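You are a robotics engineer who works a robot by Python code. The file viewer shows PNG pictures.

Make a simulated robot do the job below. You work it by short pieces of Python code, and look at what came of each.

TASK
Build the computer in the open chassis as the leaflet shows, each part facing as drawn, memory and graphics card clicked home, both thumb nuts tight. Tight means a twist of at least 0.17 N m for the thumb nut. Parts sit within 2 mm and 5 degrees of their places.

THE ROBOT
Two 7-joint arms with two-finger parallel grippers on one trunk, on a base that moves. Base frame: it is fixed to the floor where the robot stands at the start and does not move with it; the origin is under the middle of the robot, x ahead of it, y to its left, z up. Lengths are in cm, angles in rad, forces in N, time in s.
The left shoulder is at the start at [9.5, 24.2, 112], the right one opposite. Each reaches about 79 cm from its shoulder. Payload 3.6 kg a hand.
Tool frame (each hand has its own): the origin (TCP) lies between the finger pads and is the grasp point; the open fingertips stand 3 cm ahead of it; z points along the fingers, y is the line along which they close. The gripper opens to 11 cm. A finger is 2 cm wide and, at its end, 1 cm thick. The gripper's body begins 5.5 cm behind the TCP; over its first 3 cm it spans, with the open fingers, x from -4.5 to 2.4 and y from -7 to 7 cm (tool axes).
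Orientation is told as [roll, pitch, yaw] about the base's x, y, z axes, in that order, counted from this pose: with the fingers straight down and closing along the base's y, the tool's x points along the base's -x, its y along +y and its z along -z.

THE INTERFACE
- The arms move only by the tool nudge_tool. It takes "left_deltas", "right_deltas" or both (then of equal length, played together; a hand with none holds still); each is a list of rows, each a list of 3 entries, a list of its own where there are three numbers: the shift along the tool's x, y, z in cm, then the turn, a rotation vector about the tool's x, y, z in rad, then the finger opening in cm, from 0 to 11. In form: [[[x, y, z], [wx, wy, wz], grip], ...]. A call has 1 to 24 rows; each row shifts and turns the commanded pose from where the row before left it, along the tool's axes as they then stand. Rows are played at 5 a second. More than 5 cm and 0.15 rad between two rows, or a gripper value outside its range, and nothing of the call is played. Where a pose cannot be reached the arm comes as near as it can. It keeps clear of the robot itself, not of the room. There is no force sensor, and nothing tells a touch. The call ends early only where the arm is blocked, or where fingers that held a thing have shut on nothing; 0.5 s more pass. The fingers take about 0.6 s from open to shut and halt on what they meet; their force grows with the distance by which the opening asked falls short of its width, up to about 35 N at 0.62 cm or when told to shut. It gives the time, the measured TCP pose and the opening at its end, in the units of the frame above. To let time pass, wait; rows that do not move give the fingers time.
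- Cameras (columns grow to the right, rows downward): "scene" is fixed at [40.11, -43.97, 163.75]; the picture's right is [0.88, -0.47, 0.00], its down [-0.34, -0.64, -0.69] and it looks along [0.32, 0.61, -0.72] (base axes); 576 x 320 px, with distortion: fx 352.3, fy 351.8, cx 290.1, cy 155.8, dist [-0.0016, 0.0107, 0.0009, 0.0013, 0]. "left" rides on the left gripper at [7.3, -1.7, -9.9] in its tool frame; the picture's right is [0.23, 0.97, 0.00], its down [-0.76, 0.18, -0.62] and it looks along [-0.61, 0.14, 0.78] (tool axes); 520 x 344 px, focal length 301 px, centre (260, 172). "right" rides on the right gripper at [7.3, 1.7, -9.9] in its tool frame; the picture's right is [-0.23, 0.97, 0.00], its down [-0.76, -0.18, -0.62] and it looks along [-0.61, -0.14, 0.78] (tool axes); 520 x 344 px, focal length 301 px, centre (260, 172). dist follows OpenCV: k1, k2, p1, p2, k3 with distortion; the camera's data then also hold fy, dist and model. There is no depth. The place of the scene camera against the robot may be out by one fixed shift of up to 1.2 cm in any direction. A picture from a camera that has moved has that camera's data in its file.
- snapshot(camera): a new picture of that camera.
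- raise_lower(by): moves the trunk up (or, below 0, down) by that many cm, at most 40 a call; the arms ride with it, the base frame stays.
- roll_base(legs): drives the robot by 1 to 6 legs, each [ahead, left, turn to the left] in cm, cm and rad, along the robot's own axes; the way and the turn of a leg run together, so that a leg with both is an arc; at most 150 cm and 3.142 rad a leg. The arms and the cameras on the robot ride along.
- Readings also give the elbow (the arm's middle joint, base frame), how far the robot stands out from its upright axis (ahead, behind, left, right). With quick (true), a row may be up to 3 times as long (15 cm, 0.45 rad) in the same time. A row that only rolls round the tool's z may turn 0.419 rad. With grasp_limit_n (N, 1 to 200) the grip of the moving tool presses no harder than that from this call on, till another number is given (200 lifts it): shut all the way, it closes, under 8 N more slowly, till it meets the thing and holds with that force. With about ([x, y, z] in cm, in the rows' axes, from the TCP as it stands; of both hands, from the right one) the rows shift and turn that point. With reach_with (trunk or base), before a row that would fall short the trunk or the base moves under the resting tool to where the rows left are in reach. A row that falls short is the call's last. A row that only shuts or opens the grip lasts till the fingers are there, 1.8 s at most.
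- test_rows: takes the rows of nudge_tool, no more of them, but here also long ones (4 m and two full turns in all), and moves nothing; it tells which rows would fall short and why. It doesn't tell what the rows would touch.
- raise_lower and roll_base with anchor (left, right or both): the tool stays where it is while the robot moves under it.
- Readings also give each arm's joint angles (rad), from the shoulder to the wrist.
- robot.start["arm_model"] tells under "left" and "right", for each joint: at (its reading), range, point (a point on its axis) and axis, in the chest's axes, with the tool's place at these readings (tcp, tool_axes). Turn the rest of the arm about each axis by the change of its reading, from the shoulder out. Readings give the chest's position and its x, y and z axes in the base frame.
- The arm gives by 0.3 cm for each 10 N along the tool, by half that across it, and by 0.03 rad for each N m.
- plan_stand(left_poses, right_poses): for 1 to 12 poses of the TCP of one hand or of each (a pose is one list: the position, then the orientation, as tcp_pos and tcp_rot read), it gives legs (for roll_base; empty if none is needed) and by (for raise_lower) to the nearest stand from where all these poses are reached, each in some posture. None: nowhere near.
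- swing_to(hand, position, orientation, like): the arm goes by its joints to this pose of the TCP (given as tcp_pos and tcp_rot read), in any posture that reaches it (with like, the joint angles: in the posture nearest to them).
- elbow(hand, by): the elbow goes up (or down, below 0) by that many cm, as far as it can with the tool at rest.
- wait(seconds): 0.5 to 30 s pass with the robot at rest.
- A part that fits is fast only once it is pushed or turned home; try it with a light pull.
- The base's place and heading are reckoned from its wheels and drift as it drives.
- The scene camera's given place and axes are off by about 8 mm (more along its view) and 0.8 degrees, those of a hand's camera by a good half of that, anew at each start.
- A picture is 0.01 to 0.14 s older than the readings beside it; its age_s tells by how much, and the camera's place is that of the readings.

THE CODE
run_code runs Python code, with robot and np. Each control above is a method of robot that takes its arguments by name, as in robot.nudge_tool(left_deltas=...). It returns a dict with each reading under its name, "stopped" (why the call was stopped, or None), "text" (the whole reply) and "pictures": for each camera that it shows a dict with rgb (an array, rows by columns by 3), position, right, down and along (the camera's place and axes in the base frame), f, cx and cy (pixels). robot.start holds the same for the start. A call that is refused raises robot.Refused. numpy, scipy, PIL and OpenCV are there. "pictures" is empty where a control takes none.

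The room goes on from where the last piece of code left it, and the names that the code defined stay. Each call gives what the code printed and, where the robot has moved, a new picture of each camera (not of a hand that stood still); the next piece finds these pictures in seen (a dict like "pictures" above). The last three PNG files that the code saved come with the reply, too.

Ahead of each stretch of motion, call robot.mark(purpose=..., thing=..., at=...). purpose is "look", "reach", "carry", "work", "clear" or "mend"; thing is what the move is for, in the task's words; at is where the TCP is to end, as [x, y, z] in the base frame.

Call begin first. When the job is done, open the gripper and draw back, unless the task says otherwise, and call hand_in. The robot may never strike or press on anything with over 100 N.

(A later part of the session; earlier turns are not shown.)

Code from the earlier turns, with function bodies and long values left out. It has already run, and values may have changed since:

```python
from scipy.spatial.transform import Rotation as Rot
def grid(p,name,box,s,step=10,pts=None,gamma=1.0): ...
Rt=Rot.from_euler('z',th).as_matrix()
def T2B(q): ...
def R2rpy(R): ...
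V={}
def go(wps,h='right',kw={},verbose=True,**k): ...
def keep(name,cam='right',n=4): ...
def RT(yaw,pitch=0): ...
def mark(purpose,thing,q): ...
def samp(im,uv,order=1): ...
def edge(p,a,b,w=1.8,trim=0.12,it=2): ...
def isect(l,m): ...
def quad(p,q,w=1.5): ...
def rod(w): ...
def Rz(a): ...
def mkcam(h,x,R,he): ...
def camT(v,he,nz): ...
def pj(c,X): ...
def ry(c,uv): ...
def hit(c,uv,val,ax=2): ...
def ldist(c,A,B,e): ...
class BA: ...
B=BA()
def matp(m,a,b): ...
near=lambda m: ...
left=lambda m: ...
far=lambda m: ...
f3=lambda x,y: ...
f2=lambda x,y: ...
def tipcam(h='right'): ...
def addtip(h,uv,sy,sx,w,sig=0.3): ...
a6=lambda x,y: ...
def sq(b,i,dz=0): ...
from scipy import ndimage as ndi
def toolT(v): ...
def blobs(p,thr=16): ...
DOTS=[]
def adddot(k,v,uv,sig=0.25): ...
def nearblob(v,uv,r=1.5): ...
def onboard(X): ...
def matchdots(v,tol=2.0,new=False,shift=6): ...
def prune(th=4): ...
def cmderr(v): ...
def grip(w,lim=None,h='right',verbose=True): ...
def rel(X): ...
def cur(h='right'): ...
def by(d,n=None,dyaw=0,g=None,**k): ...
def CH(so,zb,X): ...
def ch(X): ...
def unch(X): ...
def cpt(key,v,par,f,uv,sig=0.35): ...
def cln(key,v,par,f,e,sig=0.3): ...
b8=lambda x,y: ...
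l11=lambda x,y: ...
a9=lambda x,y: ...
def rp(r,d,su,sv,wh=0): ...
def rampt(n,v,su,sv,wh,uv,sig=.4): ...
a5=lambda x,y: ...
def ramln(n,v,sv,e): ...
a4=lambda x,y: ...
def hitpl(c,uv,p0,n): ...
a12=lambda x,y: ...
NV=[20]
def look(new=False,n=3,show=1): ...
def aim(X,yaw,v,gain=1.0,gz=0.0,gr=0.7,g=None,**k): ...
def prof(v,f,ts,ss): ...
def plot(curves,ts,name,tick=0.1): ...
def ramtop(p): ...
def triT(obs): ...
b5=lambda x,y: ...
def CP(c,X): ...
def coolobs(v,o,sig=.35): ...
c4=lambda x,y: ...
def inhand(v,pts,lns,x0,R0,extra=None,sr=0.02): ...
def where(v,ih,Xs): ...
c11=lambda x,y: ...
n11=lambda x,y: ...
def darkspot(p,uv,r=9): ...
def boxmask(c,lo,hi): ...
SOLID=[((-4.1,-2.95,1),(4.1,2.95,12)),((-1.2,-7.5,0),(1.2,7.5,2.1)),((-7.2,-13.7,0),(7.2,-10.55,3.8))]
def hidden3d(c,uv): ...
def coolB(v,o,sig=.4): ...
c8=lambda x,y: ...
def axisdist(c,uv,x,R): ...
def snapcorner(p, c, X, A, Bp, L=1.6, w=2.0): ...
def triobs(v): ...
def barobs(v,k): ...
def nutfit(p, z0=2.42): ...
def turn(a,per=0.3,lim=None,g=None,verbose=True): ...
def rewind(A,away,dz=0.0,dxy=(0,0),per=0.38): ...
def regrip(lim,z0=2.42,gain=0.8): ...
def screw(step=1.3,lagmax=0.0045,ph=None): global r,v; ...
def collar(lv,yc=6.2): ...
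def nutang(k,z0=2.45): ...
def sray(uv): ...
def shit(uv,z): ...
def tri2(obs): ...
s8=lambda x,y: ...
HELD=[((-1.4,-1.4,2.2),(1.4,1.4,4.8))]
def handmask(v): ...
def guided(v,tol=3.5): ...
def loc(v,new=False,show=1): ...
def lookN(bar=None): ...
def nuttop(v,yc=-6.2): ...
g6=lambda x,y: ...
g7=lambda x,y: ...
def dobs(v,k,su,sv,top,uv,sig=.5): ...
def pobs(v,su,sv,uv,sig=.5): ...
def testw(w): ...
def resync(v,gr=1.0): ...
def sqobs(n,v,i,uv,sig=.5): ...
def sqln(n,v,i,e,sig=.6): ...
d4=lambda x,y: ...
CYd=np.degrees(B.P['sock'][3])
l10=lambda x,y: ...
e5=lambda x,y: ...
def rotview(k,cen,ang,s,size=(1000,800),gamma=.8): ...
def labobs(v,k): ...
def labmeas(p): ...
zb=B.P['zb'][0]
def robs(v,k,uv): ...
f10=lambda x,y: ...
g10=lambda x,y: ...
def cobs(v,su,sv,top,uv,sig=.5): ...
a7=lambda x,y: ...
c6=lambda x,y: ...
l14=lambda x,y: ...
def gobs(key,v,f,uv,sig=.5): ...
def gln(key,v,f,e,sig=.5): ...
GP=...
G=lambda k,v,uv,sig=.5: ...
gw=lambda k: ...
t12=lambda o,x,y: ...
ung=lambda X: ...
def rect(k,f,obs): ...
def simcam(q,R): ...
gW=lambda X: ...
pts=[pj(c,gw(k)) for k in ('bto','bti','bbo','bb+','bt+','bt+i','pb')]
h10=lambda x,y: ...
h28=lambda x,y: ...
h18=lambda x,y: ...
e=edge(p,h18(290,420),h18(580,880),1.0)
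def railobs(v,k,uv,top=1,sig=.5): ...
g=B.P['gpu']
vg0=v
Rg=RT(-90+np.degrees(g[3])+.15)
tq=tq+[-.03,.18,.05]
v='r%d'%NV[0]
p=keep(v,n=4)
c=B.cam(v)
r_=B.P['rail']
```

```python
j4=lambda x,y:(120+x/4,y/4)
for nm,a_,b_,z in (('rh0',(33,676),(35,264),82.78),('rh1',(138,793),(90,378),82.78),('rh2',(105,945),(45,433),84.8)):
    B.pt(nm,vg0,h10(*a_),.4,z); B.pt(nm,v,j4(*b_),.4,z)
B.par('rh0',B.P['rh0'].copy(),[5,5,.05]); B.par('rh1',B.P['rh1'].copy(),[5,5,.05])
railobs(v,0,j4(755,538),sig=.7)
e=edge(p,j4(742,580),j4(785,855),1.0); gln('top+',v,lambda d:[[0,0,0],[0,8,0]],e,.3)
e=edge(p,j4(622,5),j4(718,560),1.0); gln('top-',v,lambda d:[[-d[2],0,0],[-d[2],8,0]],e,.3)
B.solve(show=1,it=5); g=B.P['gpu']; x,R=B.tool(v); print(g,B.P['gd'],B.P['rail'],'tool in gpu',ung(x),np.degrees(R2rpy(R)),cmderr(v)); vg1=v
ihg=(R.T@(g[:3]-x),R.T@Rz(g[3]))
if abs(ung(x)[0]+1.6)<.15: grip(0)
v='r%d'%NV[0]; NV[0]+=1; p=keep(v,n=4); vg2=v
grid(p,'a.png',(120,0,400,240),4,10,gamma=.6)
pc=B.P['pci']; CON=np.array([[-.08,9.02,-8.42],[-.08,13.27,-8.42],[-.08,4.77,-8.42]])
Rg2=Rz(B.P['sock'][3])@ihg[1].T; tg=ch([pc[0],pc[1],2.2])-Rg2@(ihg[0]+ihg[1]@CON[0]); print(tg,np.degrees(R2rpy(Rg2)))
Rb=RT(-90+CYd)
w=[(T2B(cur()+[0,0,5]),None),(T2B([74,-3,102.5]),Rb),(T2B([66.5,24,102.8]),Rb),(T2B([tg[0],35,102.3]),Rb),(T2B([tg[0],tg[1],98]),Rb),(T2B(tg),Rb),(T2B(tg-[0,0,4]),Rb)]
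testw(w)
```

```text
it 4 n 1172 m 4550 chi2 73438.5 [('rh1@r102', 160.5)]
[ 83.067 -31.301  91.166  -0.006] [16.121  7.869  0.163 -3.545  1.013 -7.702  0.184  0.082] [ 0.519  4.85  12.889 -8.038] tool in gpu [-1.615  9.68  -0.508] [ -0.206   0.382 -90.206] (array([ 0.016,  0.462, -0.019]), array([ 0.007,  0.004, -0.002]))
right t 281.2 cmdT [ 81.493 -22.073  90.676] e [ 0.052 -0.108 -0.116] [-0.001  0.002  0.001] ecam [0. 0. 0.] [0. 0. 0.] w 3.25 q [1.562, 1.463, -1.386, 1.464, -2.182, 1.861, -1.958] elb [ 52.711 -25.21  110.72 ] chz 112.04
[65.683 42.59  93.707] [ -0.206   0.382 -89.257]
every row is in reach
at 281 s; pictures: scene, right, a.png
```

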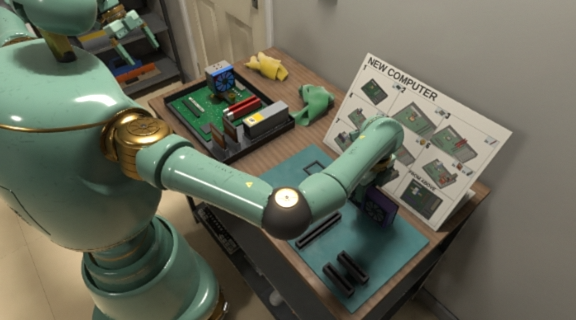

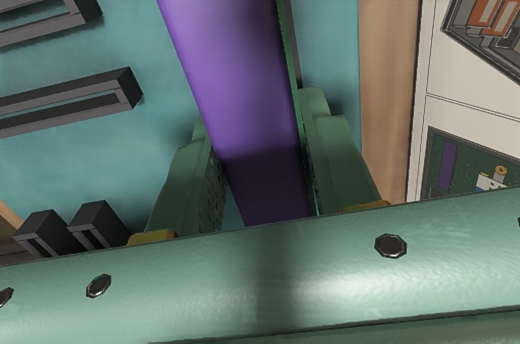

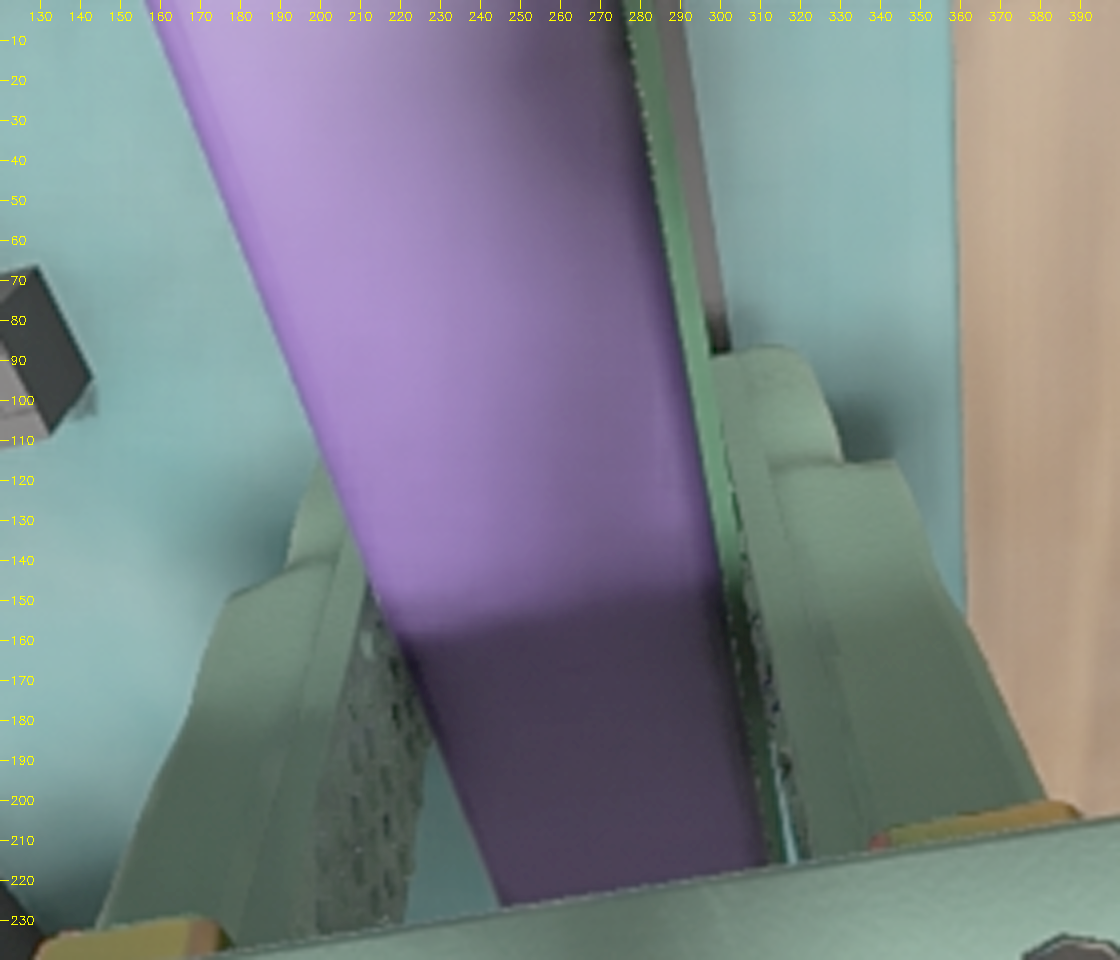

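```python
for k_ in [k_ for k_ in B.B if k_.startswith('rh') or k_.startswith('prior rh')]: del B.B[k_]
for k_ in('rh0','rh1','rh2'): del B.P[k_]
B.solve(show=1,it=6)
grid(V[vg1],'a.png',(0,0,150,120),8,10,gamma=.6); grid(V[vg0],'b.png',(80,75,180,175),8,10,gamma=.6)
```

```text
it 5 n 1163 m 4529 chi2 1314.4 [('psu_c0@r4', 4.7)]
at 281 s; pictures: a.png, b.png
```

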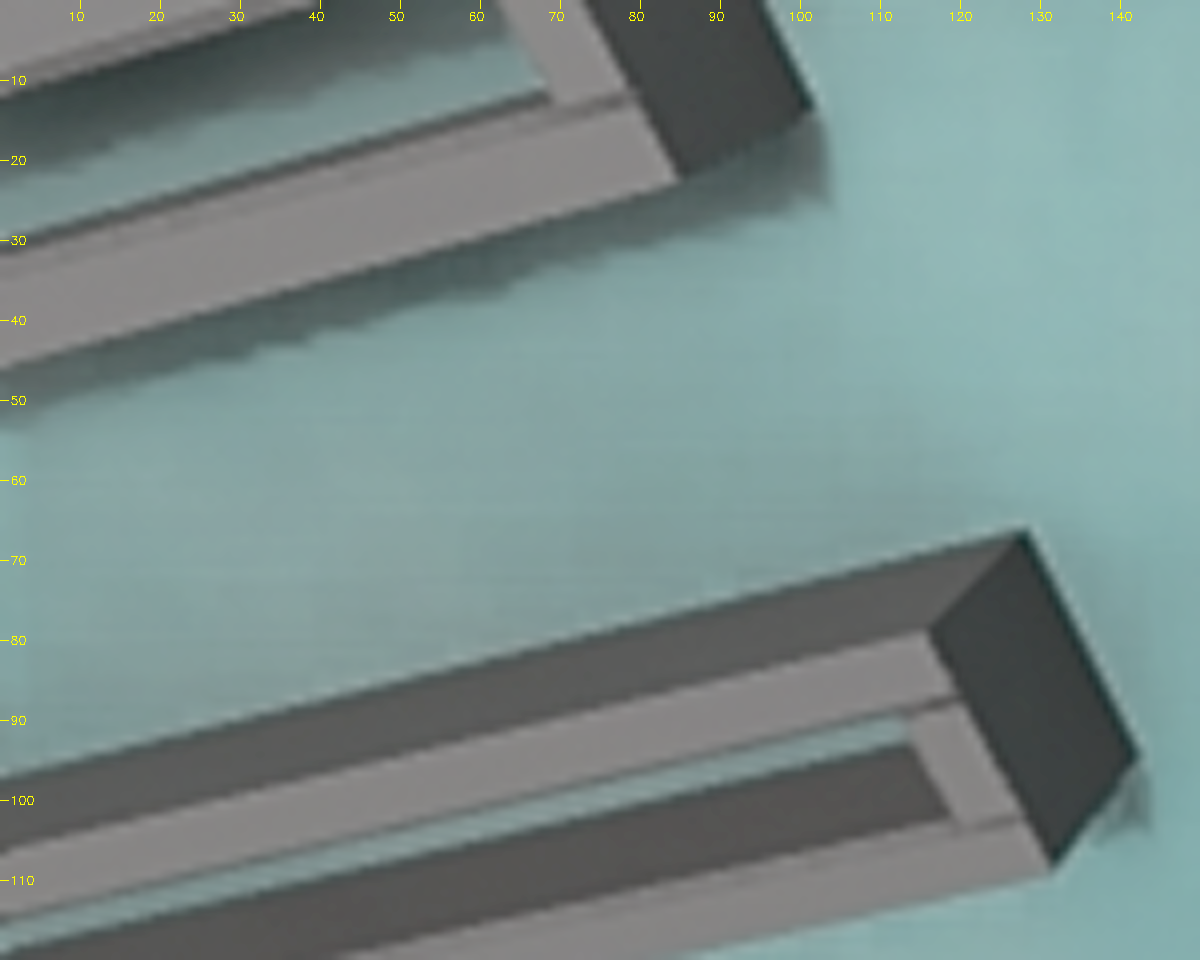

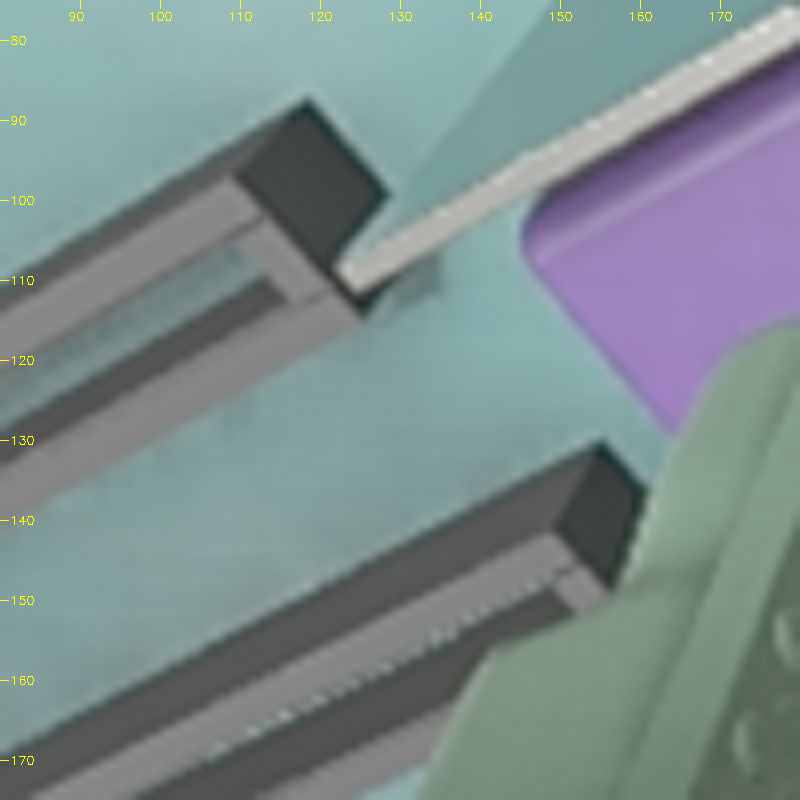

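```python
for nm,a_,b_,z in (('rh0',(603,439),(1027,528),82.78),('rh1',(553,530),(928,627),84.6),('rh2',(364,321),(683,181),84.6)):
    B.pt(nm,vg0,(80+a_[0]/8,75+a_[1]/8),.4,z); B.pt(nm,vg1,(b_[0]/8,b_[1]/8),.4,z)
B.par('rh0',np.r_[B.P['rh0'][:2],82.78],[5,5,.05])
B.solve(show=1,it=5); g=B.P['gpu']; x,R=B.tool(vg1); print(g,B.P['gd'],B.P['rail'],'tool in gpu',ung(x),np.degrees(R2rpy(R)),cmderr(vg1),B.P['rh0'],B.P['rh1'],B.P['rh2'])
ih0=(R.T@(g[:3]-x),R.T@Rz(g[3]))
def gedges(p): return edge(p,j4(622,5),j4(718,560),1.5),edge(p,j4(143,5),j4(310,430),2)
e1,s1=gedges(V[vg1]); e2,s2=gedges(V[vg2]); print(e1,e2,s1,s2)
SH=[ung(hit(B.cam(vg1),q,g[2]-.4)) for q in s1]; print(SH)
def ihgpu(v):
    e,s_=gedges(V[v]); return inhand(v,[],[([[-.16,0,0],[-.16,8,0]],e,.3),(SH,s_,.3)],ih0[0],ih0[1],sr=0.004)
print(ih0[0]); ihgpu(vg1); ihg=ihgpu(vg2)
Rg2=Rz(B.P['sock'][3])@ihg[1].T; tg=ch([pc[0],pc[1],2.2])-Rg2@(ihg[0]+ihg[1]@CON[0]); print(tg,np.degrees(R2rpy(Rg2)))
```

```text
it 4 n 1172 m 4550 chi2 1315.4 [('psu_c0@r4', 4.7)]
[ 83.092 -31.278  91.178  -0.003] [16.235  7.768  0.166 -3.522  1.071 -7.616  0.181  0.095] [ 0.516  5.007 13.047 -7.845] tool in gpu [-1.601  9.042 -0.635] [ -0.026  -0.088 -89.894] (array([ 0.029, -0.158, -0.133]), array([-0.002,  0.   ,  0.003])) [ 74.233 -19.846  82.781] [ 74.302 -19.81   84.761] [ 74.141 -17.117  84.513]
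[[275.15    1.311]
 [299.456 140.008]] [[276.004   1.163]
 [300.278 139.865]] [[155.354   1.406]
 [197.013 107.691]] [[156.343   1.017]
 [197.836 107.368]]
[array([-3.295, 14.749, -0.4  ]), array([-3.295, 11.563, -0.4  ])]
[-9.051  1.554 -0.621]
in hand [-9.051  1.555 -0.6   -0.    -0.    -0.001] res [-0.2  0.2 -0.1  0.1 -0.  -0.1 -0.2  0.   0.   0.1]
in hand [-9.051  1.588 -0.584 -0.    -0.001 -0.001] res [-0.3  0.4 -0.2  0.2 -0.  -0.2 -0.4 -0.   0.2  0.2]
[65.69  41.949 93.602] [ -0.033  -0.05  -89.16 ]
at 281 s; pictures: none, as the robot has not moved
```

```python
tg=tg+[-.03,.1,0]
mark('carry','graphics card',[tg[0],tg[1],91.6])
Rb=RT(-89.3)
w=[(T2B(cur()+[0,0,4]),None),(T2B([74,-3,102.3]),Rb),(T2B([66.3,24,102.5]),Rb),(T2B([tg[0],34.5,102.3]),Rb),(T2B([tg[0],tg[1],97.5]),Rb),(T2B(tg),Rb)]
go(w,rnd=2.0,step=3.6)
v='r%d'%NV[0]; NV[0]+=1; p=keep(v,n=3); grid(p,'a.png',(0,0,520,260),3,20)
pl=keep('l23','left',3); grid(pl,'b.png',(130,50,300,220),6,10,gamma=.7); print(gedges(p))
```

```text
right t 286.3 cmdT [65.66  42.049 93.602] e [ 0.191 -0.101 -0.202] [ 0.002  0.005 -0.007] ecam [0. 0. 0.] [0. 0. 0.] w 3.25 q [1.653, -0.024, -1.412, 1.611, -2.442, 2.152, -0.508] elb [ 70.149  13.132 108.26 ] chz 112.18
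(array([[276.192,   1.13 ],
       [299.713, 139.963]]), array([[155.705,   1.268],
       [197.388, 107.544]]))
at 286 s; pictures: scene, right, a.png, b.png
```

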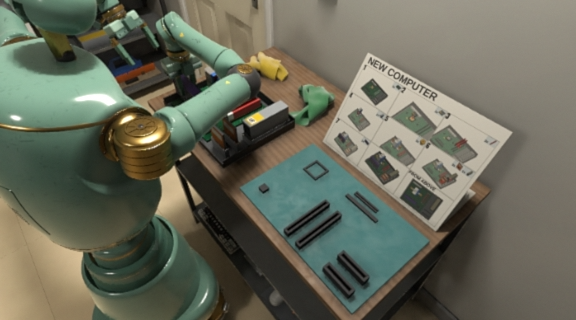

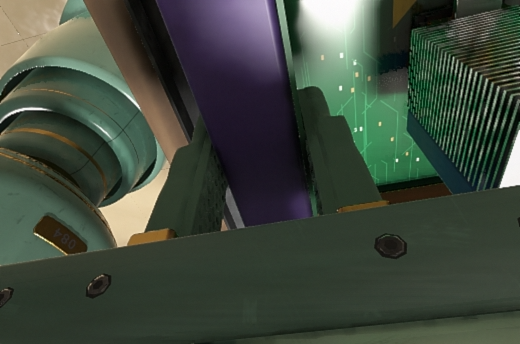

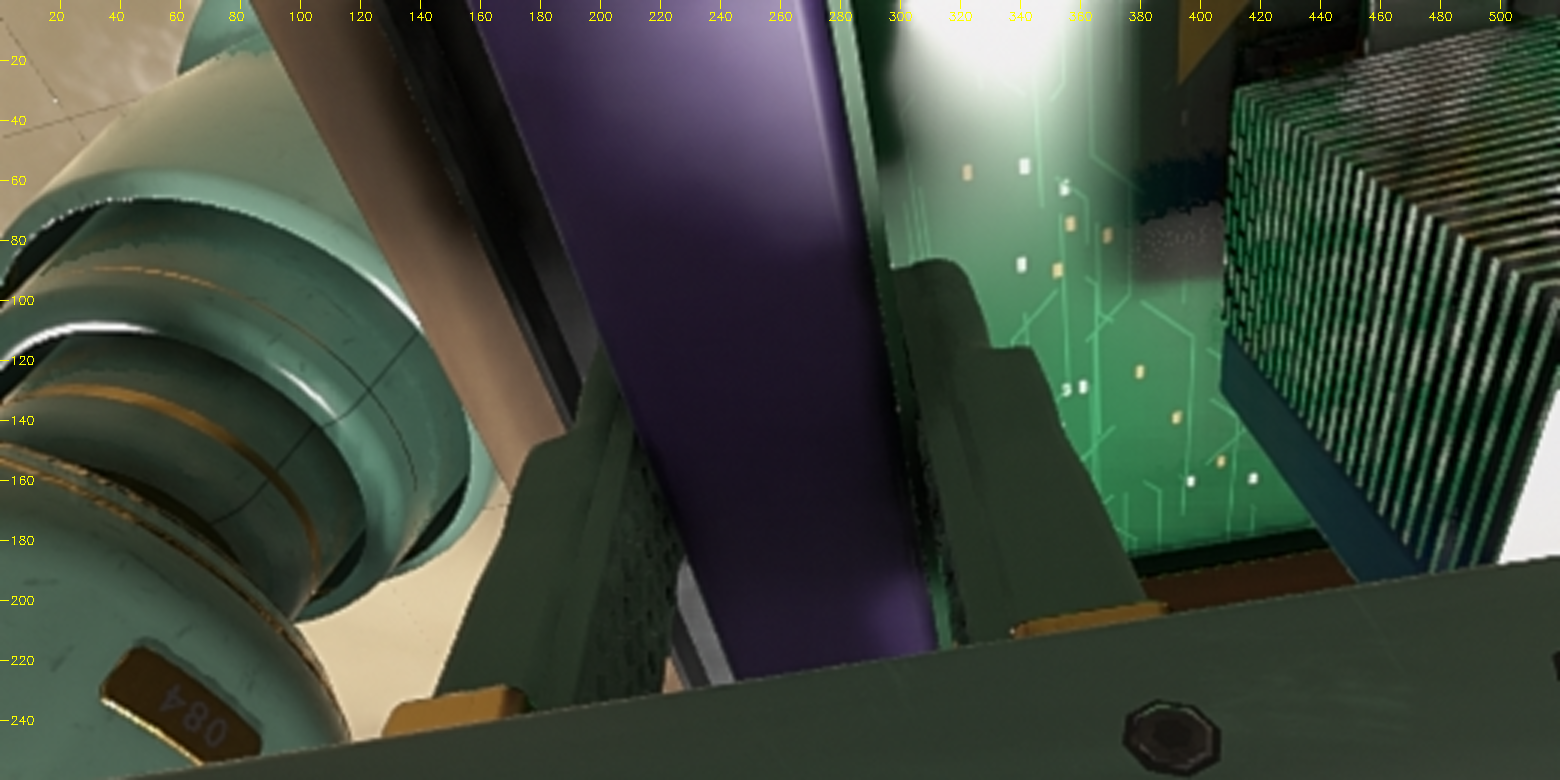

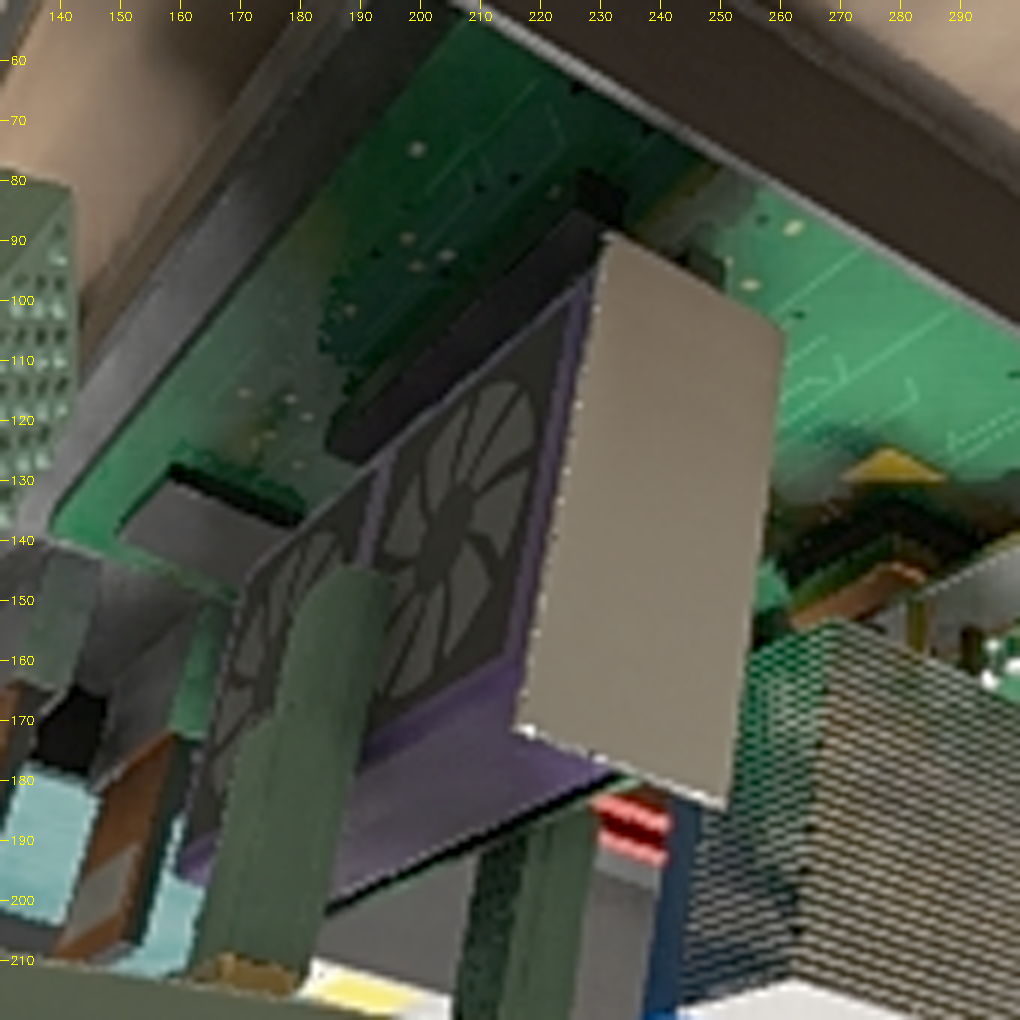

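```python
print(len(HELD),len(SOLID)); HELD.clear()
loc(v,show=0); loc('l23',show=0)
def brk(pl,lv,v,ih):
    x,R=B.tool(v); d=B.P['gd']; cl=B.cam(lv)
    Xb=[GP[k](d) for k in('bbo','bb+','bt+','bto')]
    q=[pj(cl,x+R@(ih[0]+ih[1]@X)) for X in Xb]; return Xb,q,quad(pl,q,2.5)
Xb,q0,q1=brk(pl,'l23',v,ihg); print(np.round(q0,1),np.round(np.array(q1)-q0,1))
grid(pl,'b.png',(205,80,275,195),10,10,gamma=.7,pts=q0)
print(where(v,ihg,CON),B.P['pci'])
ihn=ihgpu(v); print(where(v,ihn,CON))
```

```text
1 3
r104 guided 10 [ 0.691 -1.27 ]
it 3 n 1178 m 4576 chi2 1320.6 []
r104 tool [65.804 41.913 93.46 ] rpy deg [ -0.317   0.066 -89.644] err [ 0.145 -0.136 -0.142] [ 0.001  0.006 -0.006]
l23 blobs 7 matched 4 shift [-0.432  0.191]
it 3 n 1184 m 4590 chi2 1322.3 []
l23 tool [59.989 61.145 99.887] rpy deg [  0.148 -27.763 -64.212] err [-0.011  0.145 -0.113] [ 0.005 -0.    -0.002]
[[231.7  87.6]
 [261.5 104.3]
 [251.4 182.8]
 [216.7 169.7]] [[-0.4  0.5]
 [-0.1  0.6]
 [-0.3  2.6]
 [-1.1  2. ]]
[[-9.928  1.446  2.05 ]
 [-9.892  5.696  2.058]
 [-9.964 -2.804  2.041]] [-10.002   1.482   0.421   4.659   0.737]
in hand [-9.051  1.551 -0.616 -0.     0.001  0.001] res [ 0.3 -0.4  0.3 -0.4 -0.   0.1  0.3  0.  -0.   0. ]
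[[-9.942  1.457  2.093]
 [-9.895  5.707  2.106]
 [-9.989 -2.793  2.079]]
at 286 s; pictures: b.png
```

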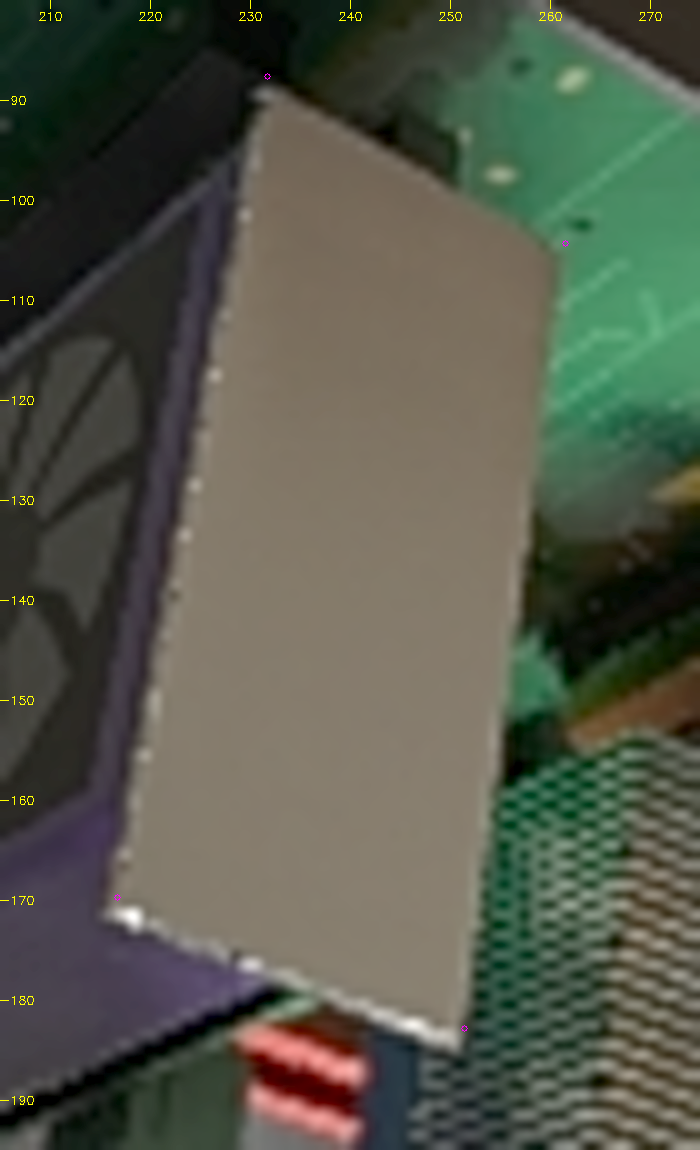

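```python
ihg=((ihg[0]+ihn[0])/2,Rot.from_matrix([ihg[1],ihn[1]]).mean().as_matrix())
NL=[24]
def lookG(img=True):
    v='r%d'%NV[0]; NV[0]+=1; p=keep(v,n=3); lv='l%d'%NL[0]; NL[0]+=1; pl=keep(lv,'left',3)
    cl=B.cam(lv); g_=pl['flt'][...,0]*.7+pl['flt'][...,1]*.3; d=ndi.gaussian_filter(g_-ndi.median_filter(g_,9),0.6); n=0
    for k in DOTS:
        uv=pj(cl,np.r_[B.P['d%d'%k],zb])
        if min(np.linalg.norm(uv-q) for q in ([199.5,75],[198,89.6],[204.5,92.5],[199.5,94.4],[262.3,88],[255,97.4],[188.3,101.8],[178.4,116.4],[170.8,115.4]))>1.6: continue
        x,y=np.int32(uv); w_=d[y-2:y+3,x-2:x+3]
        if w_.max()<6: continue
        j,i=np.unravel_index(w_.argmax(),w_.shape); x+=i-2; y+=j-2; w_=d[y-2:y+3,x-2:x+3]; cy,cx=ndi.center_of_mass(np.clip(w_-.35*w_.max(),0,None)); adddot(k,lv,np.array([x-2+cx+.5,y-2+cy+.5]),.3); n+=1
    loc(v,show=0)
    x,R=B.tool(v); dd=B.P['gd']; cl=B.cam(lv); W=lambda X:pj(cl,x+R@(ihg[0]+ihg[1]@np.array(X)))
    L=[([dd[3],dd[0],dd[5]],[dd[7],dd[0],dd[5]]),([dd[7],dd[0],dd[5]],[dd[7],dd[0],dd[4]]),([dd[7],dd[0]-dd[6],dd[4]],[dd[3],dd[0]-dd[6],dd[4]]),([dd[3],dd[0]-dd[6],dd[4]],[dd[3],dd[0]-dd[6],dd[5]])]
    o=[]
    for A_,B_ in L:
        a,b=W(A_),W(B_); e=edge(pl,a,b,2.5); t=(b-a)/np.linalg.norm(b-a); o.append(((e-[a,b])@[t[1],-t[0]]).round(2).tolist())
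    print('left dots',n,'bracket edges outward px (bottom,u+,top,u-)',o)
    print('connector',where(v,ihg,CON).round(3).tolist(),'edges',np.round(gedges(p),1).tolist())
    if img: grid(pl,'b.png',(150,60,280,210),7,10,gamma=.7,pts=[W(a) for l in L for a in l]); grid(p,'a.png',(230,0,400,130),7,10,gamma=.6)
    return v
by([-.035,.03,-0.9],n=4,dyaw=.005)
v=lookG()
```

```text
right t 287.4 cmdT [65.625 42.079 92.702] e [ 0.157 -0.066 -0.152] [-0.004 -0.002 -0.002] ecam [0. 0. 0.] [0. 0. 0.] w 3.25 q [1.642, -0.028, -1.428, 1.609, -2.45, 2.14, -0.506] elb [ 69.911  13.619 107.73 ] chz 112.18
r105 guided 11 [-0.226 -0.435]
it 3 n 1196 m 4640 chi2 1326.1 []
r105 tool [65.716 41.966 92.63 ] rpy deg [  0.091  -0.251 -89.078] err [ 0.092 -0.114 -0.072] [-0.004 -0.002 -0.001]
left dots 8 bracket edges outward px (bottom,u+,top,u-) [[-0.41, -0.65], [0.04, 0.52], [1.35, 1.18], [-0.35, -0.78]]
connector [[-9.966, 1.478, 1.251], [-9.967, 5.728, 1.239], [-9.966, -2.772, 1.263]] edges [[[276.1, 1.1], [299.8, 140.0]], [[155.7, 1.3], [197.4, 107.5]]]
at 287 s; pictures: scene, right, b.png, a.png
```

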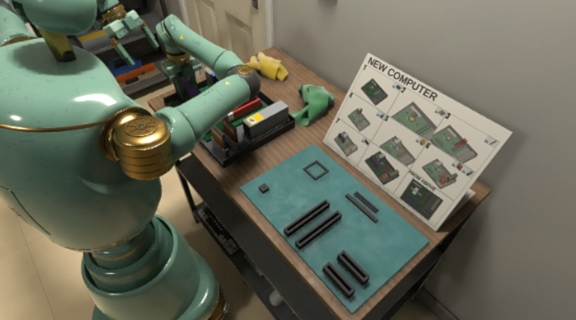

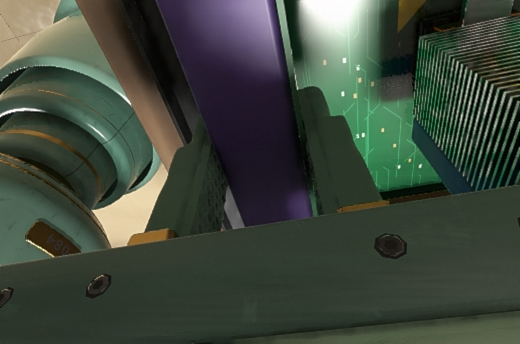

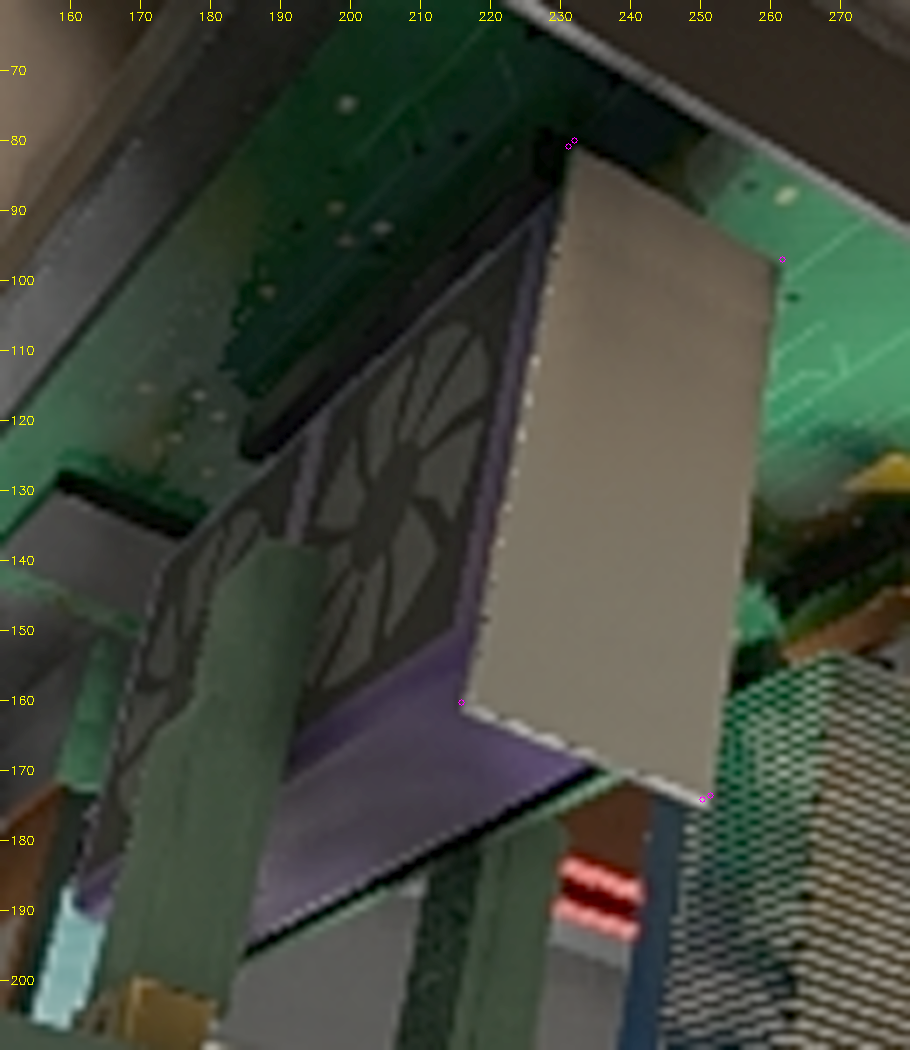

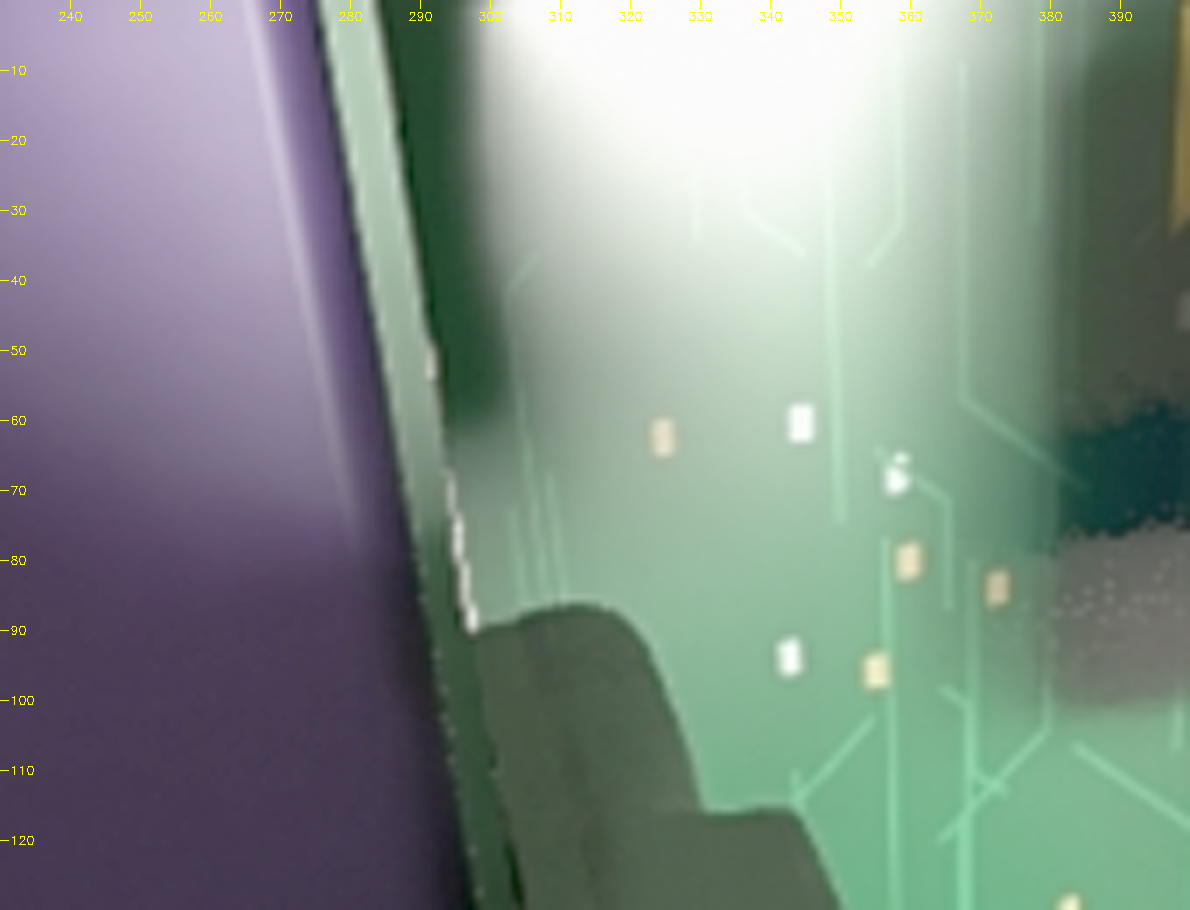

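```python
by([-.04,.015,-1.15],n=5)
v=lookG()
```

```text
right t 288.8 cmdT [65.585 42.094 91.552] e [ 0.111 -0.104  0.068] [ 0.    -0.001 -0.002] ecam [0. 0. 0.] [0. 0. 0.] w 3.25 q [1.621, -0.024, -1.438, 1.613, -2.457, 2.119, -0.497] elb [ 69.79   13.573 106.92 ] chz 112.19
r106 guided 11 [ 1.444 -1.19 ]
it 3 n 1208 m 4690 chi2 1333.0 []
r106 tool [65.655 41.961 91.663] rpy deg [  0.012  -0.028 -89.131] err [ 0.07  -0.133  0.111] [-0.    -0.    -0.002]
left dots 8 bracket edges outward px (bottom,u+,top,u-) [[-0.45, 0.15], [-0.08, 0.37], [0.83, 0.19], [-0.46, -0.64]]
connector [[-10.04, 1.502, 0.281], [-10.036, 5.752, 0.285], [-10.043, -2.748, 0.276]] edges [[[276.2, 1.1], [299.7, 140.0]], [[155.7, 1.3], [197.4, 107.6]]]
at 289 s; pictures: scene, right, b.png, a.png
```

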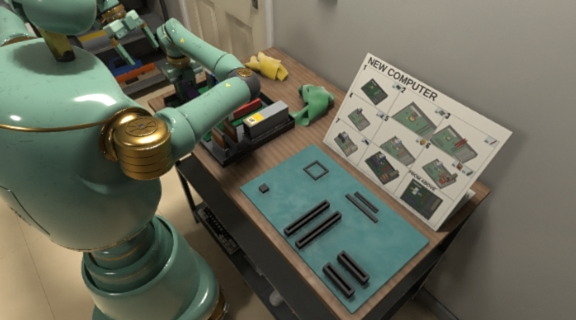

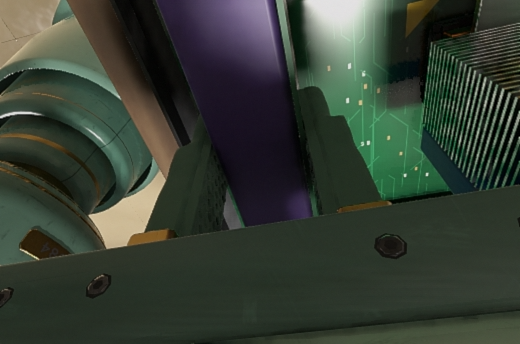

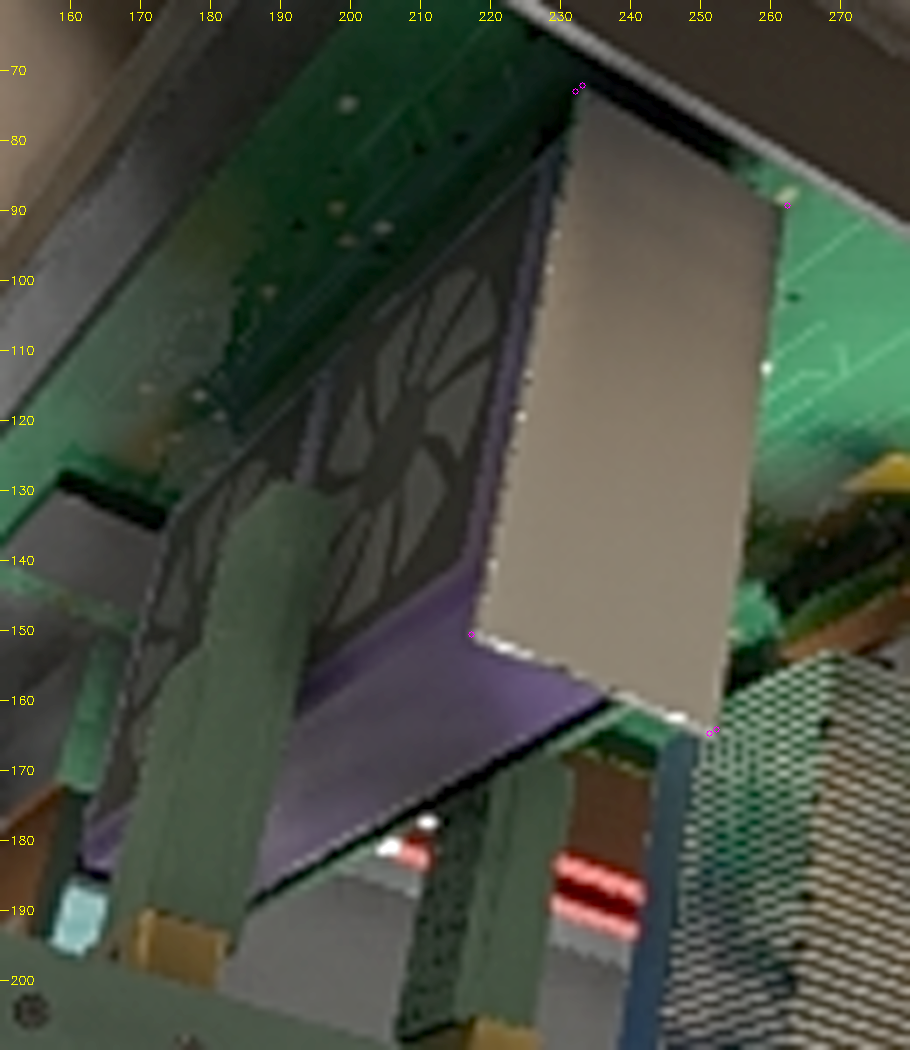

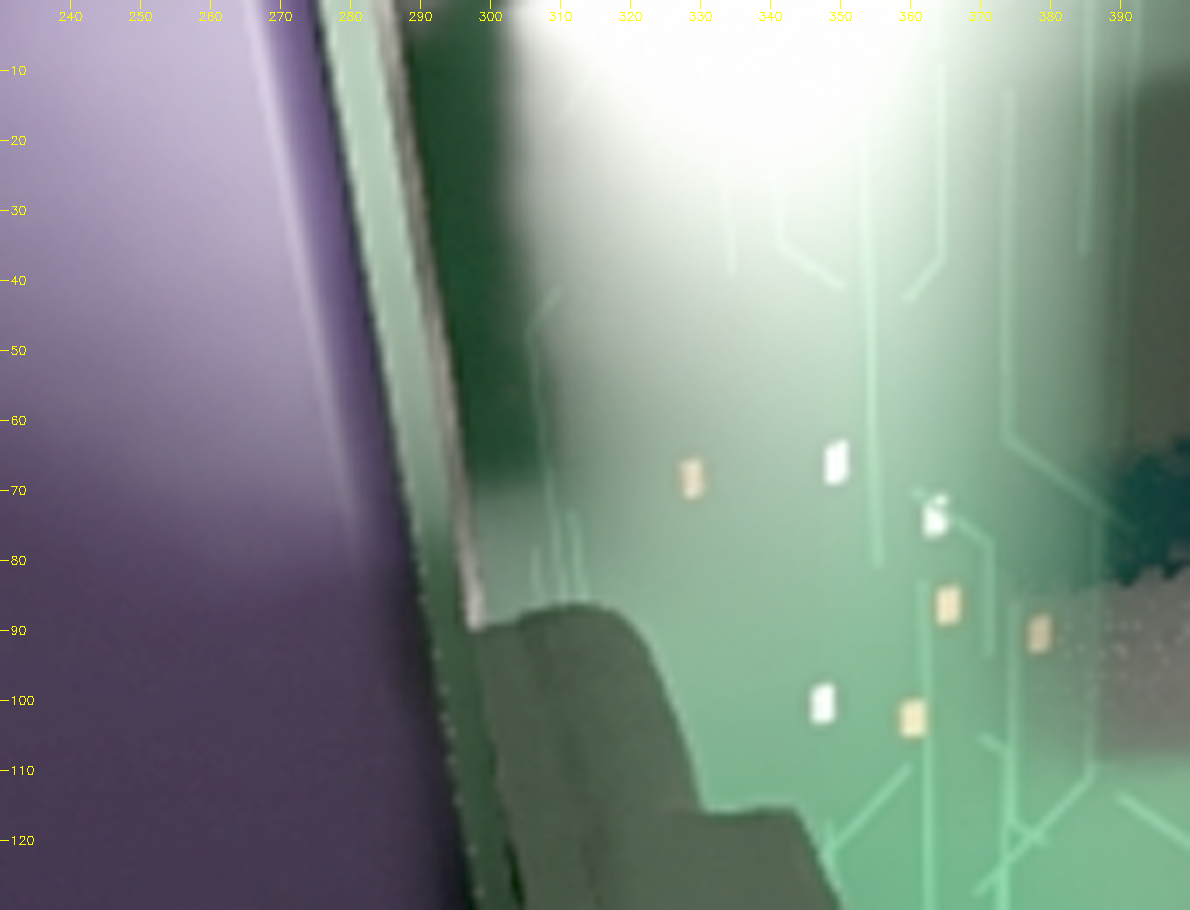

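```python
mark('work','graphics card',[65.65,41.96,91.4])
by([0.0,0,90.05-cur()[2]],n=7)
v=lookG()
```

```text
right t 290.4 cmdT [65.585 42.094 90.05 ] e [ 0.093 -0.243  1.5  ] [-0.001 -0.001 -0.002] ecam [0. 0. 0.] [0. 0. 0.] w 3.25 q [1.621, -0.026, -1.443, 1.602, -2.456, 2.114, -0.499] elb [ 69.79   13.573 106.92 ] chz 112.2
r107 guided 11 [0.211 0.73 ]
it 2 n 1220 m 4740 chi2 1337.9 []
r107 tool [65.686 41.938 91.525] rpy deg [  0.029  -0.058 -89.138] err [ 0.101 -0.156  1.475] [-0.001 -0.001 -0.002]
left dots 8 bracket edges outward px (bottom,u+,top,u-) [[-0.59, -0.28], [-0.16, 0.58], [1.08, 0.69], [-0.79, -0.32]]
connector [[-10.007, 1.475, 0.144], [-10.003, 5.725, 0.146], [-10.011, -2.775, 0.142]] edges [[[276.2, 1.1], [299.8, 140.0]], [[155.7, 1.3], [197.3, 107.6]]]
at 290 s; pictures: scene, b.png, a.png
```

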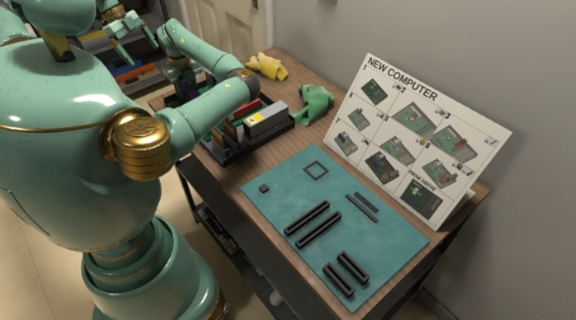

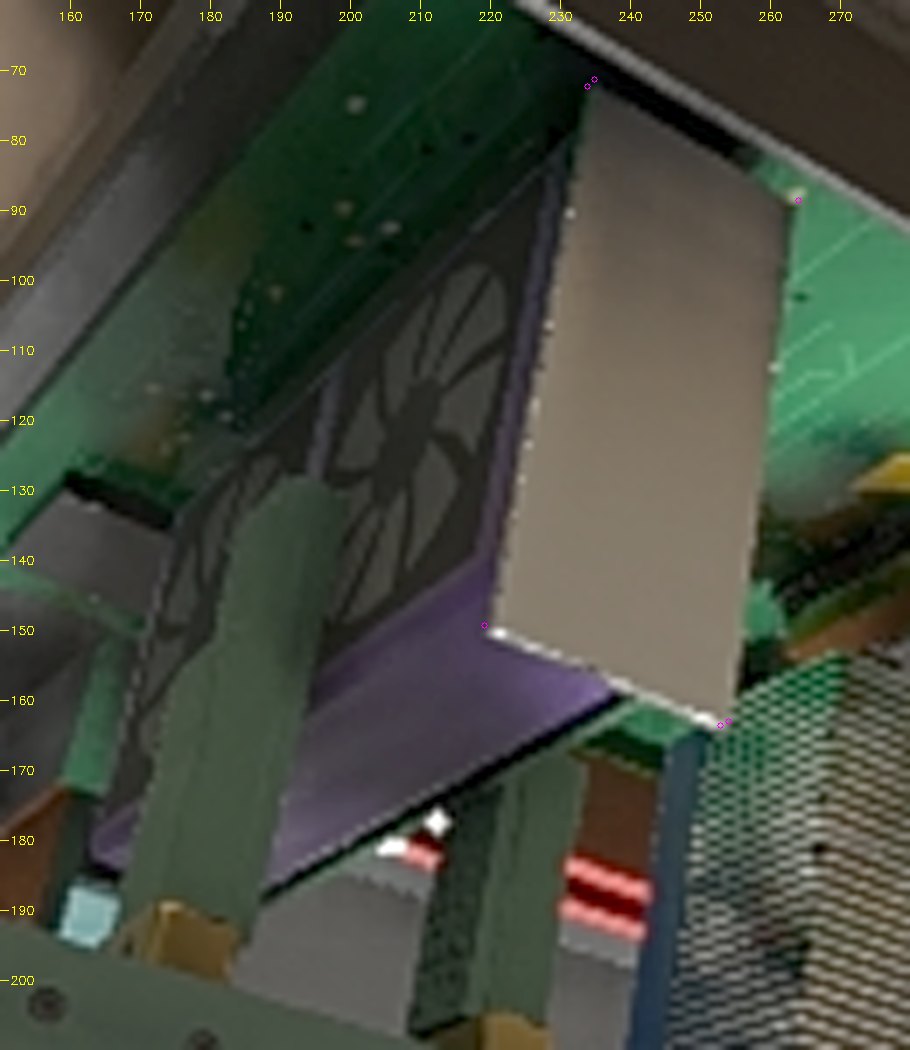

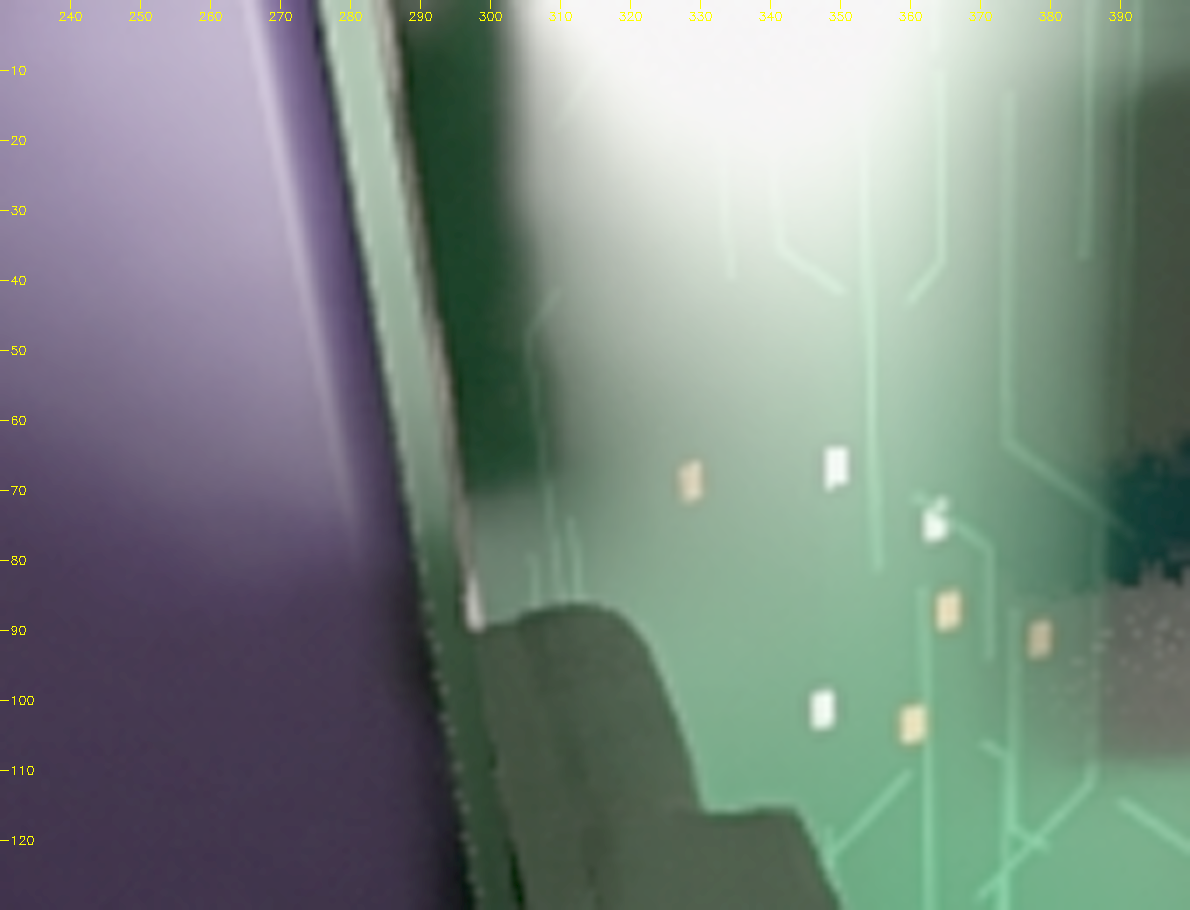

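```python
for k in list(range(19,27))+list(range(29,35))+[105,106,107]:
    k='r%d'%k; x,R=B.tool(k); c=V[k]['cmd']; print(k,unch(x).round(3),np.degrees(R2rpy(R)).round(2),'cmd z',round((Rt.T@c[0])[2]-zb,3),'g',c[2],V[k]['rd']['right_gripper_width'])
print([unch(hit(B.cam('l22'),l14(*q),zb+z)) for q,z in (((740,112),0),((838,160),0))]); print(triT([('l22',l14(720,201)),('r61',a7(0,168))]),triT([('l22',l14(822,262)),('r61',a7(120,165)),('r69',c6(14,52))]),zb)
```

```text
r19 [  0.201 -11.054   8.032] [   0.03   -0.16 -179.23] cmd z 8.041 g 0.0 0.56
r20 [  0.02  -10.99    7.255] [   0.04   -0.21 -179.23] cmd z 7.204 g 0.0 0.56
r21 [  0.059 -10.966   6.135] [  -0.05   -0.19 -179.2 ] cmd z 5.704 g 0.0 0.56
r22 [  0.019 -10.965   6.029] [  -0.06    0.29 -179.42] cmd z 5.404 g 0 0.56
r23 [  0.041 -10.979   5.928] [  -0.09    0.08 -179.46] cmd z 4.854 g 0.0 0.56
r24 [  0.035 -10.982   5.53 ] [   0.13    0.35 -179.57] cmd z 4.354 g 0.0 0.56
r25 [  0.024 -10.982   5.52 ] [   0.07    0.39 -179.58] cmd z 4.004 g 0.0 0.56
r26 [  0.039 -10.992   5.535] [   0.13    0.33 -179.5 ] cmd z 5.846 g 0.0 0.56
r29 [ -0.012 -13.112   8.022] [   0.13    0.07 -179.61] cmd z 7.741 g 0.0 0.59
r30 [  0.047 -13.293   7.342] [   0.13    0.06 -179.55] cmd z 7.111 g 0.0 0.59
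r31 [ -0.081 -13.19    6.45 ] [   0.11    0.07 -179.61] cmd z 6.111 g 0.0 0.59
r32 [ -0.077 -13.148   5.941] [   0.04    0.1  -179.22] cmd z 5.211 g 0.0 0.59
r33 [ -0.082 -13.174   5.451] [   0.07    0.27 -179.23] cmd z 3.941 g 0.0 0.59
r34 [ -0.073 -13.209   5.473] [  -0.12    0.14 -179.19] cmd z 5.682 g 0.0 0.59
r105 [-11.516   1.522   9.054] [  0.09  -0.25 -89.08] cmd z 9.143 g 0.0 3.25
r106 [-11.58    1.517   8.087] [  0.01  -0.03 -89.13] cmd z 7.993 g 0.0 3.25
r107 [-11.55    1.495   7.949] [  0.03  -0.06 -89.14] cmd z 6.491 g 0.0 3.25
[array([-12.93 ,   6.393,  -0.016]), array([-12.094,   6.469,  -0.016])]
(array([64.216, 46.862, 84.459]), [array([ 0., -0.]), array([-0. ,  0.1])]) (array([65.134, 46.896, 84.487]), [array([ 0.2, -0.2]), array([-0.8, -0.1]), array([0.5, 0.9])]) 83.55918822682241
at 290 s; pictures: none, as the robot has not moved
```

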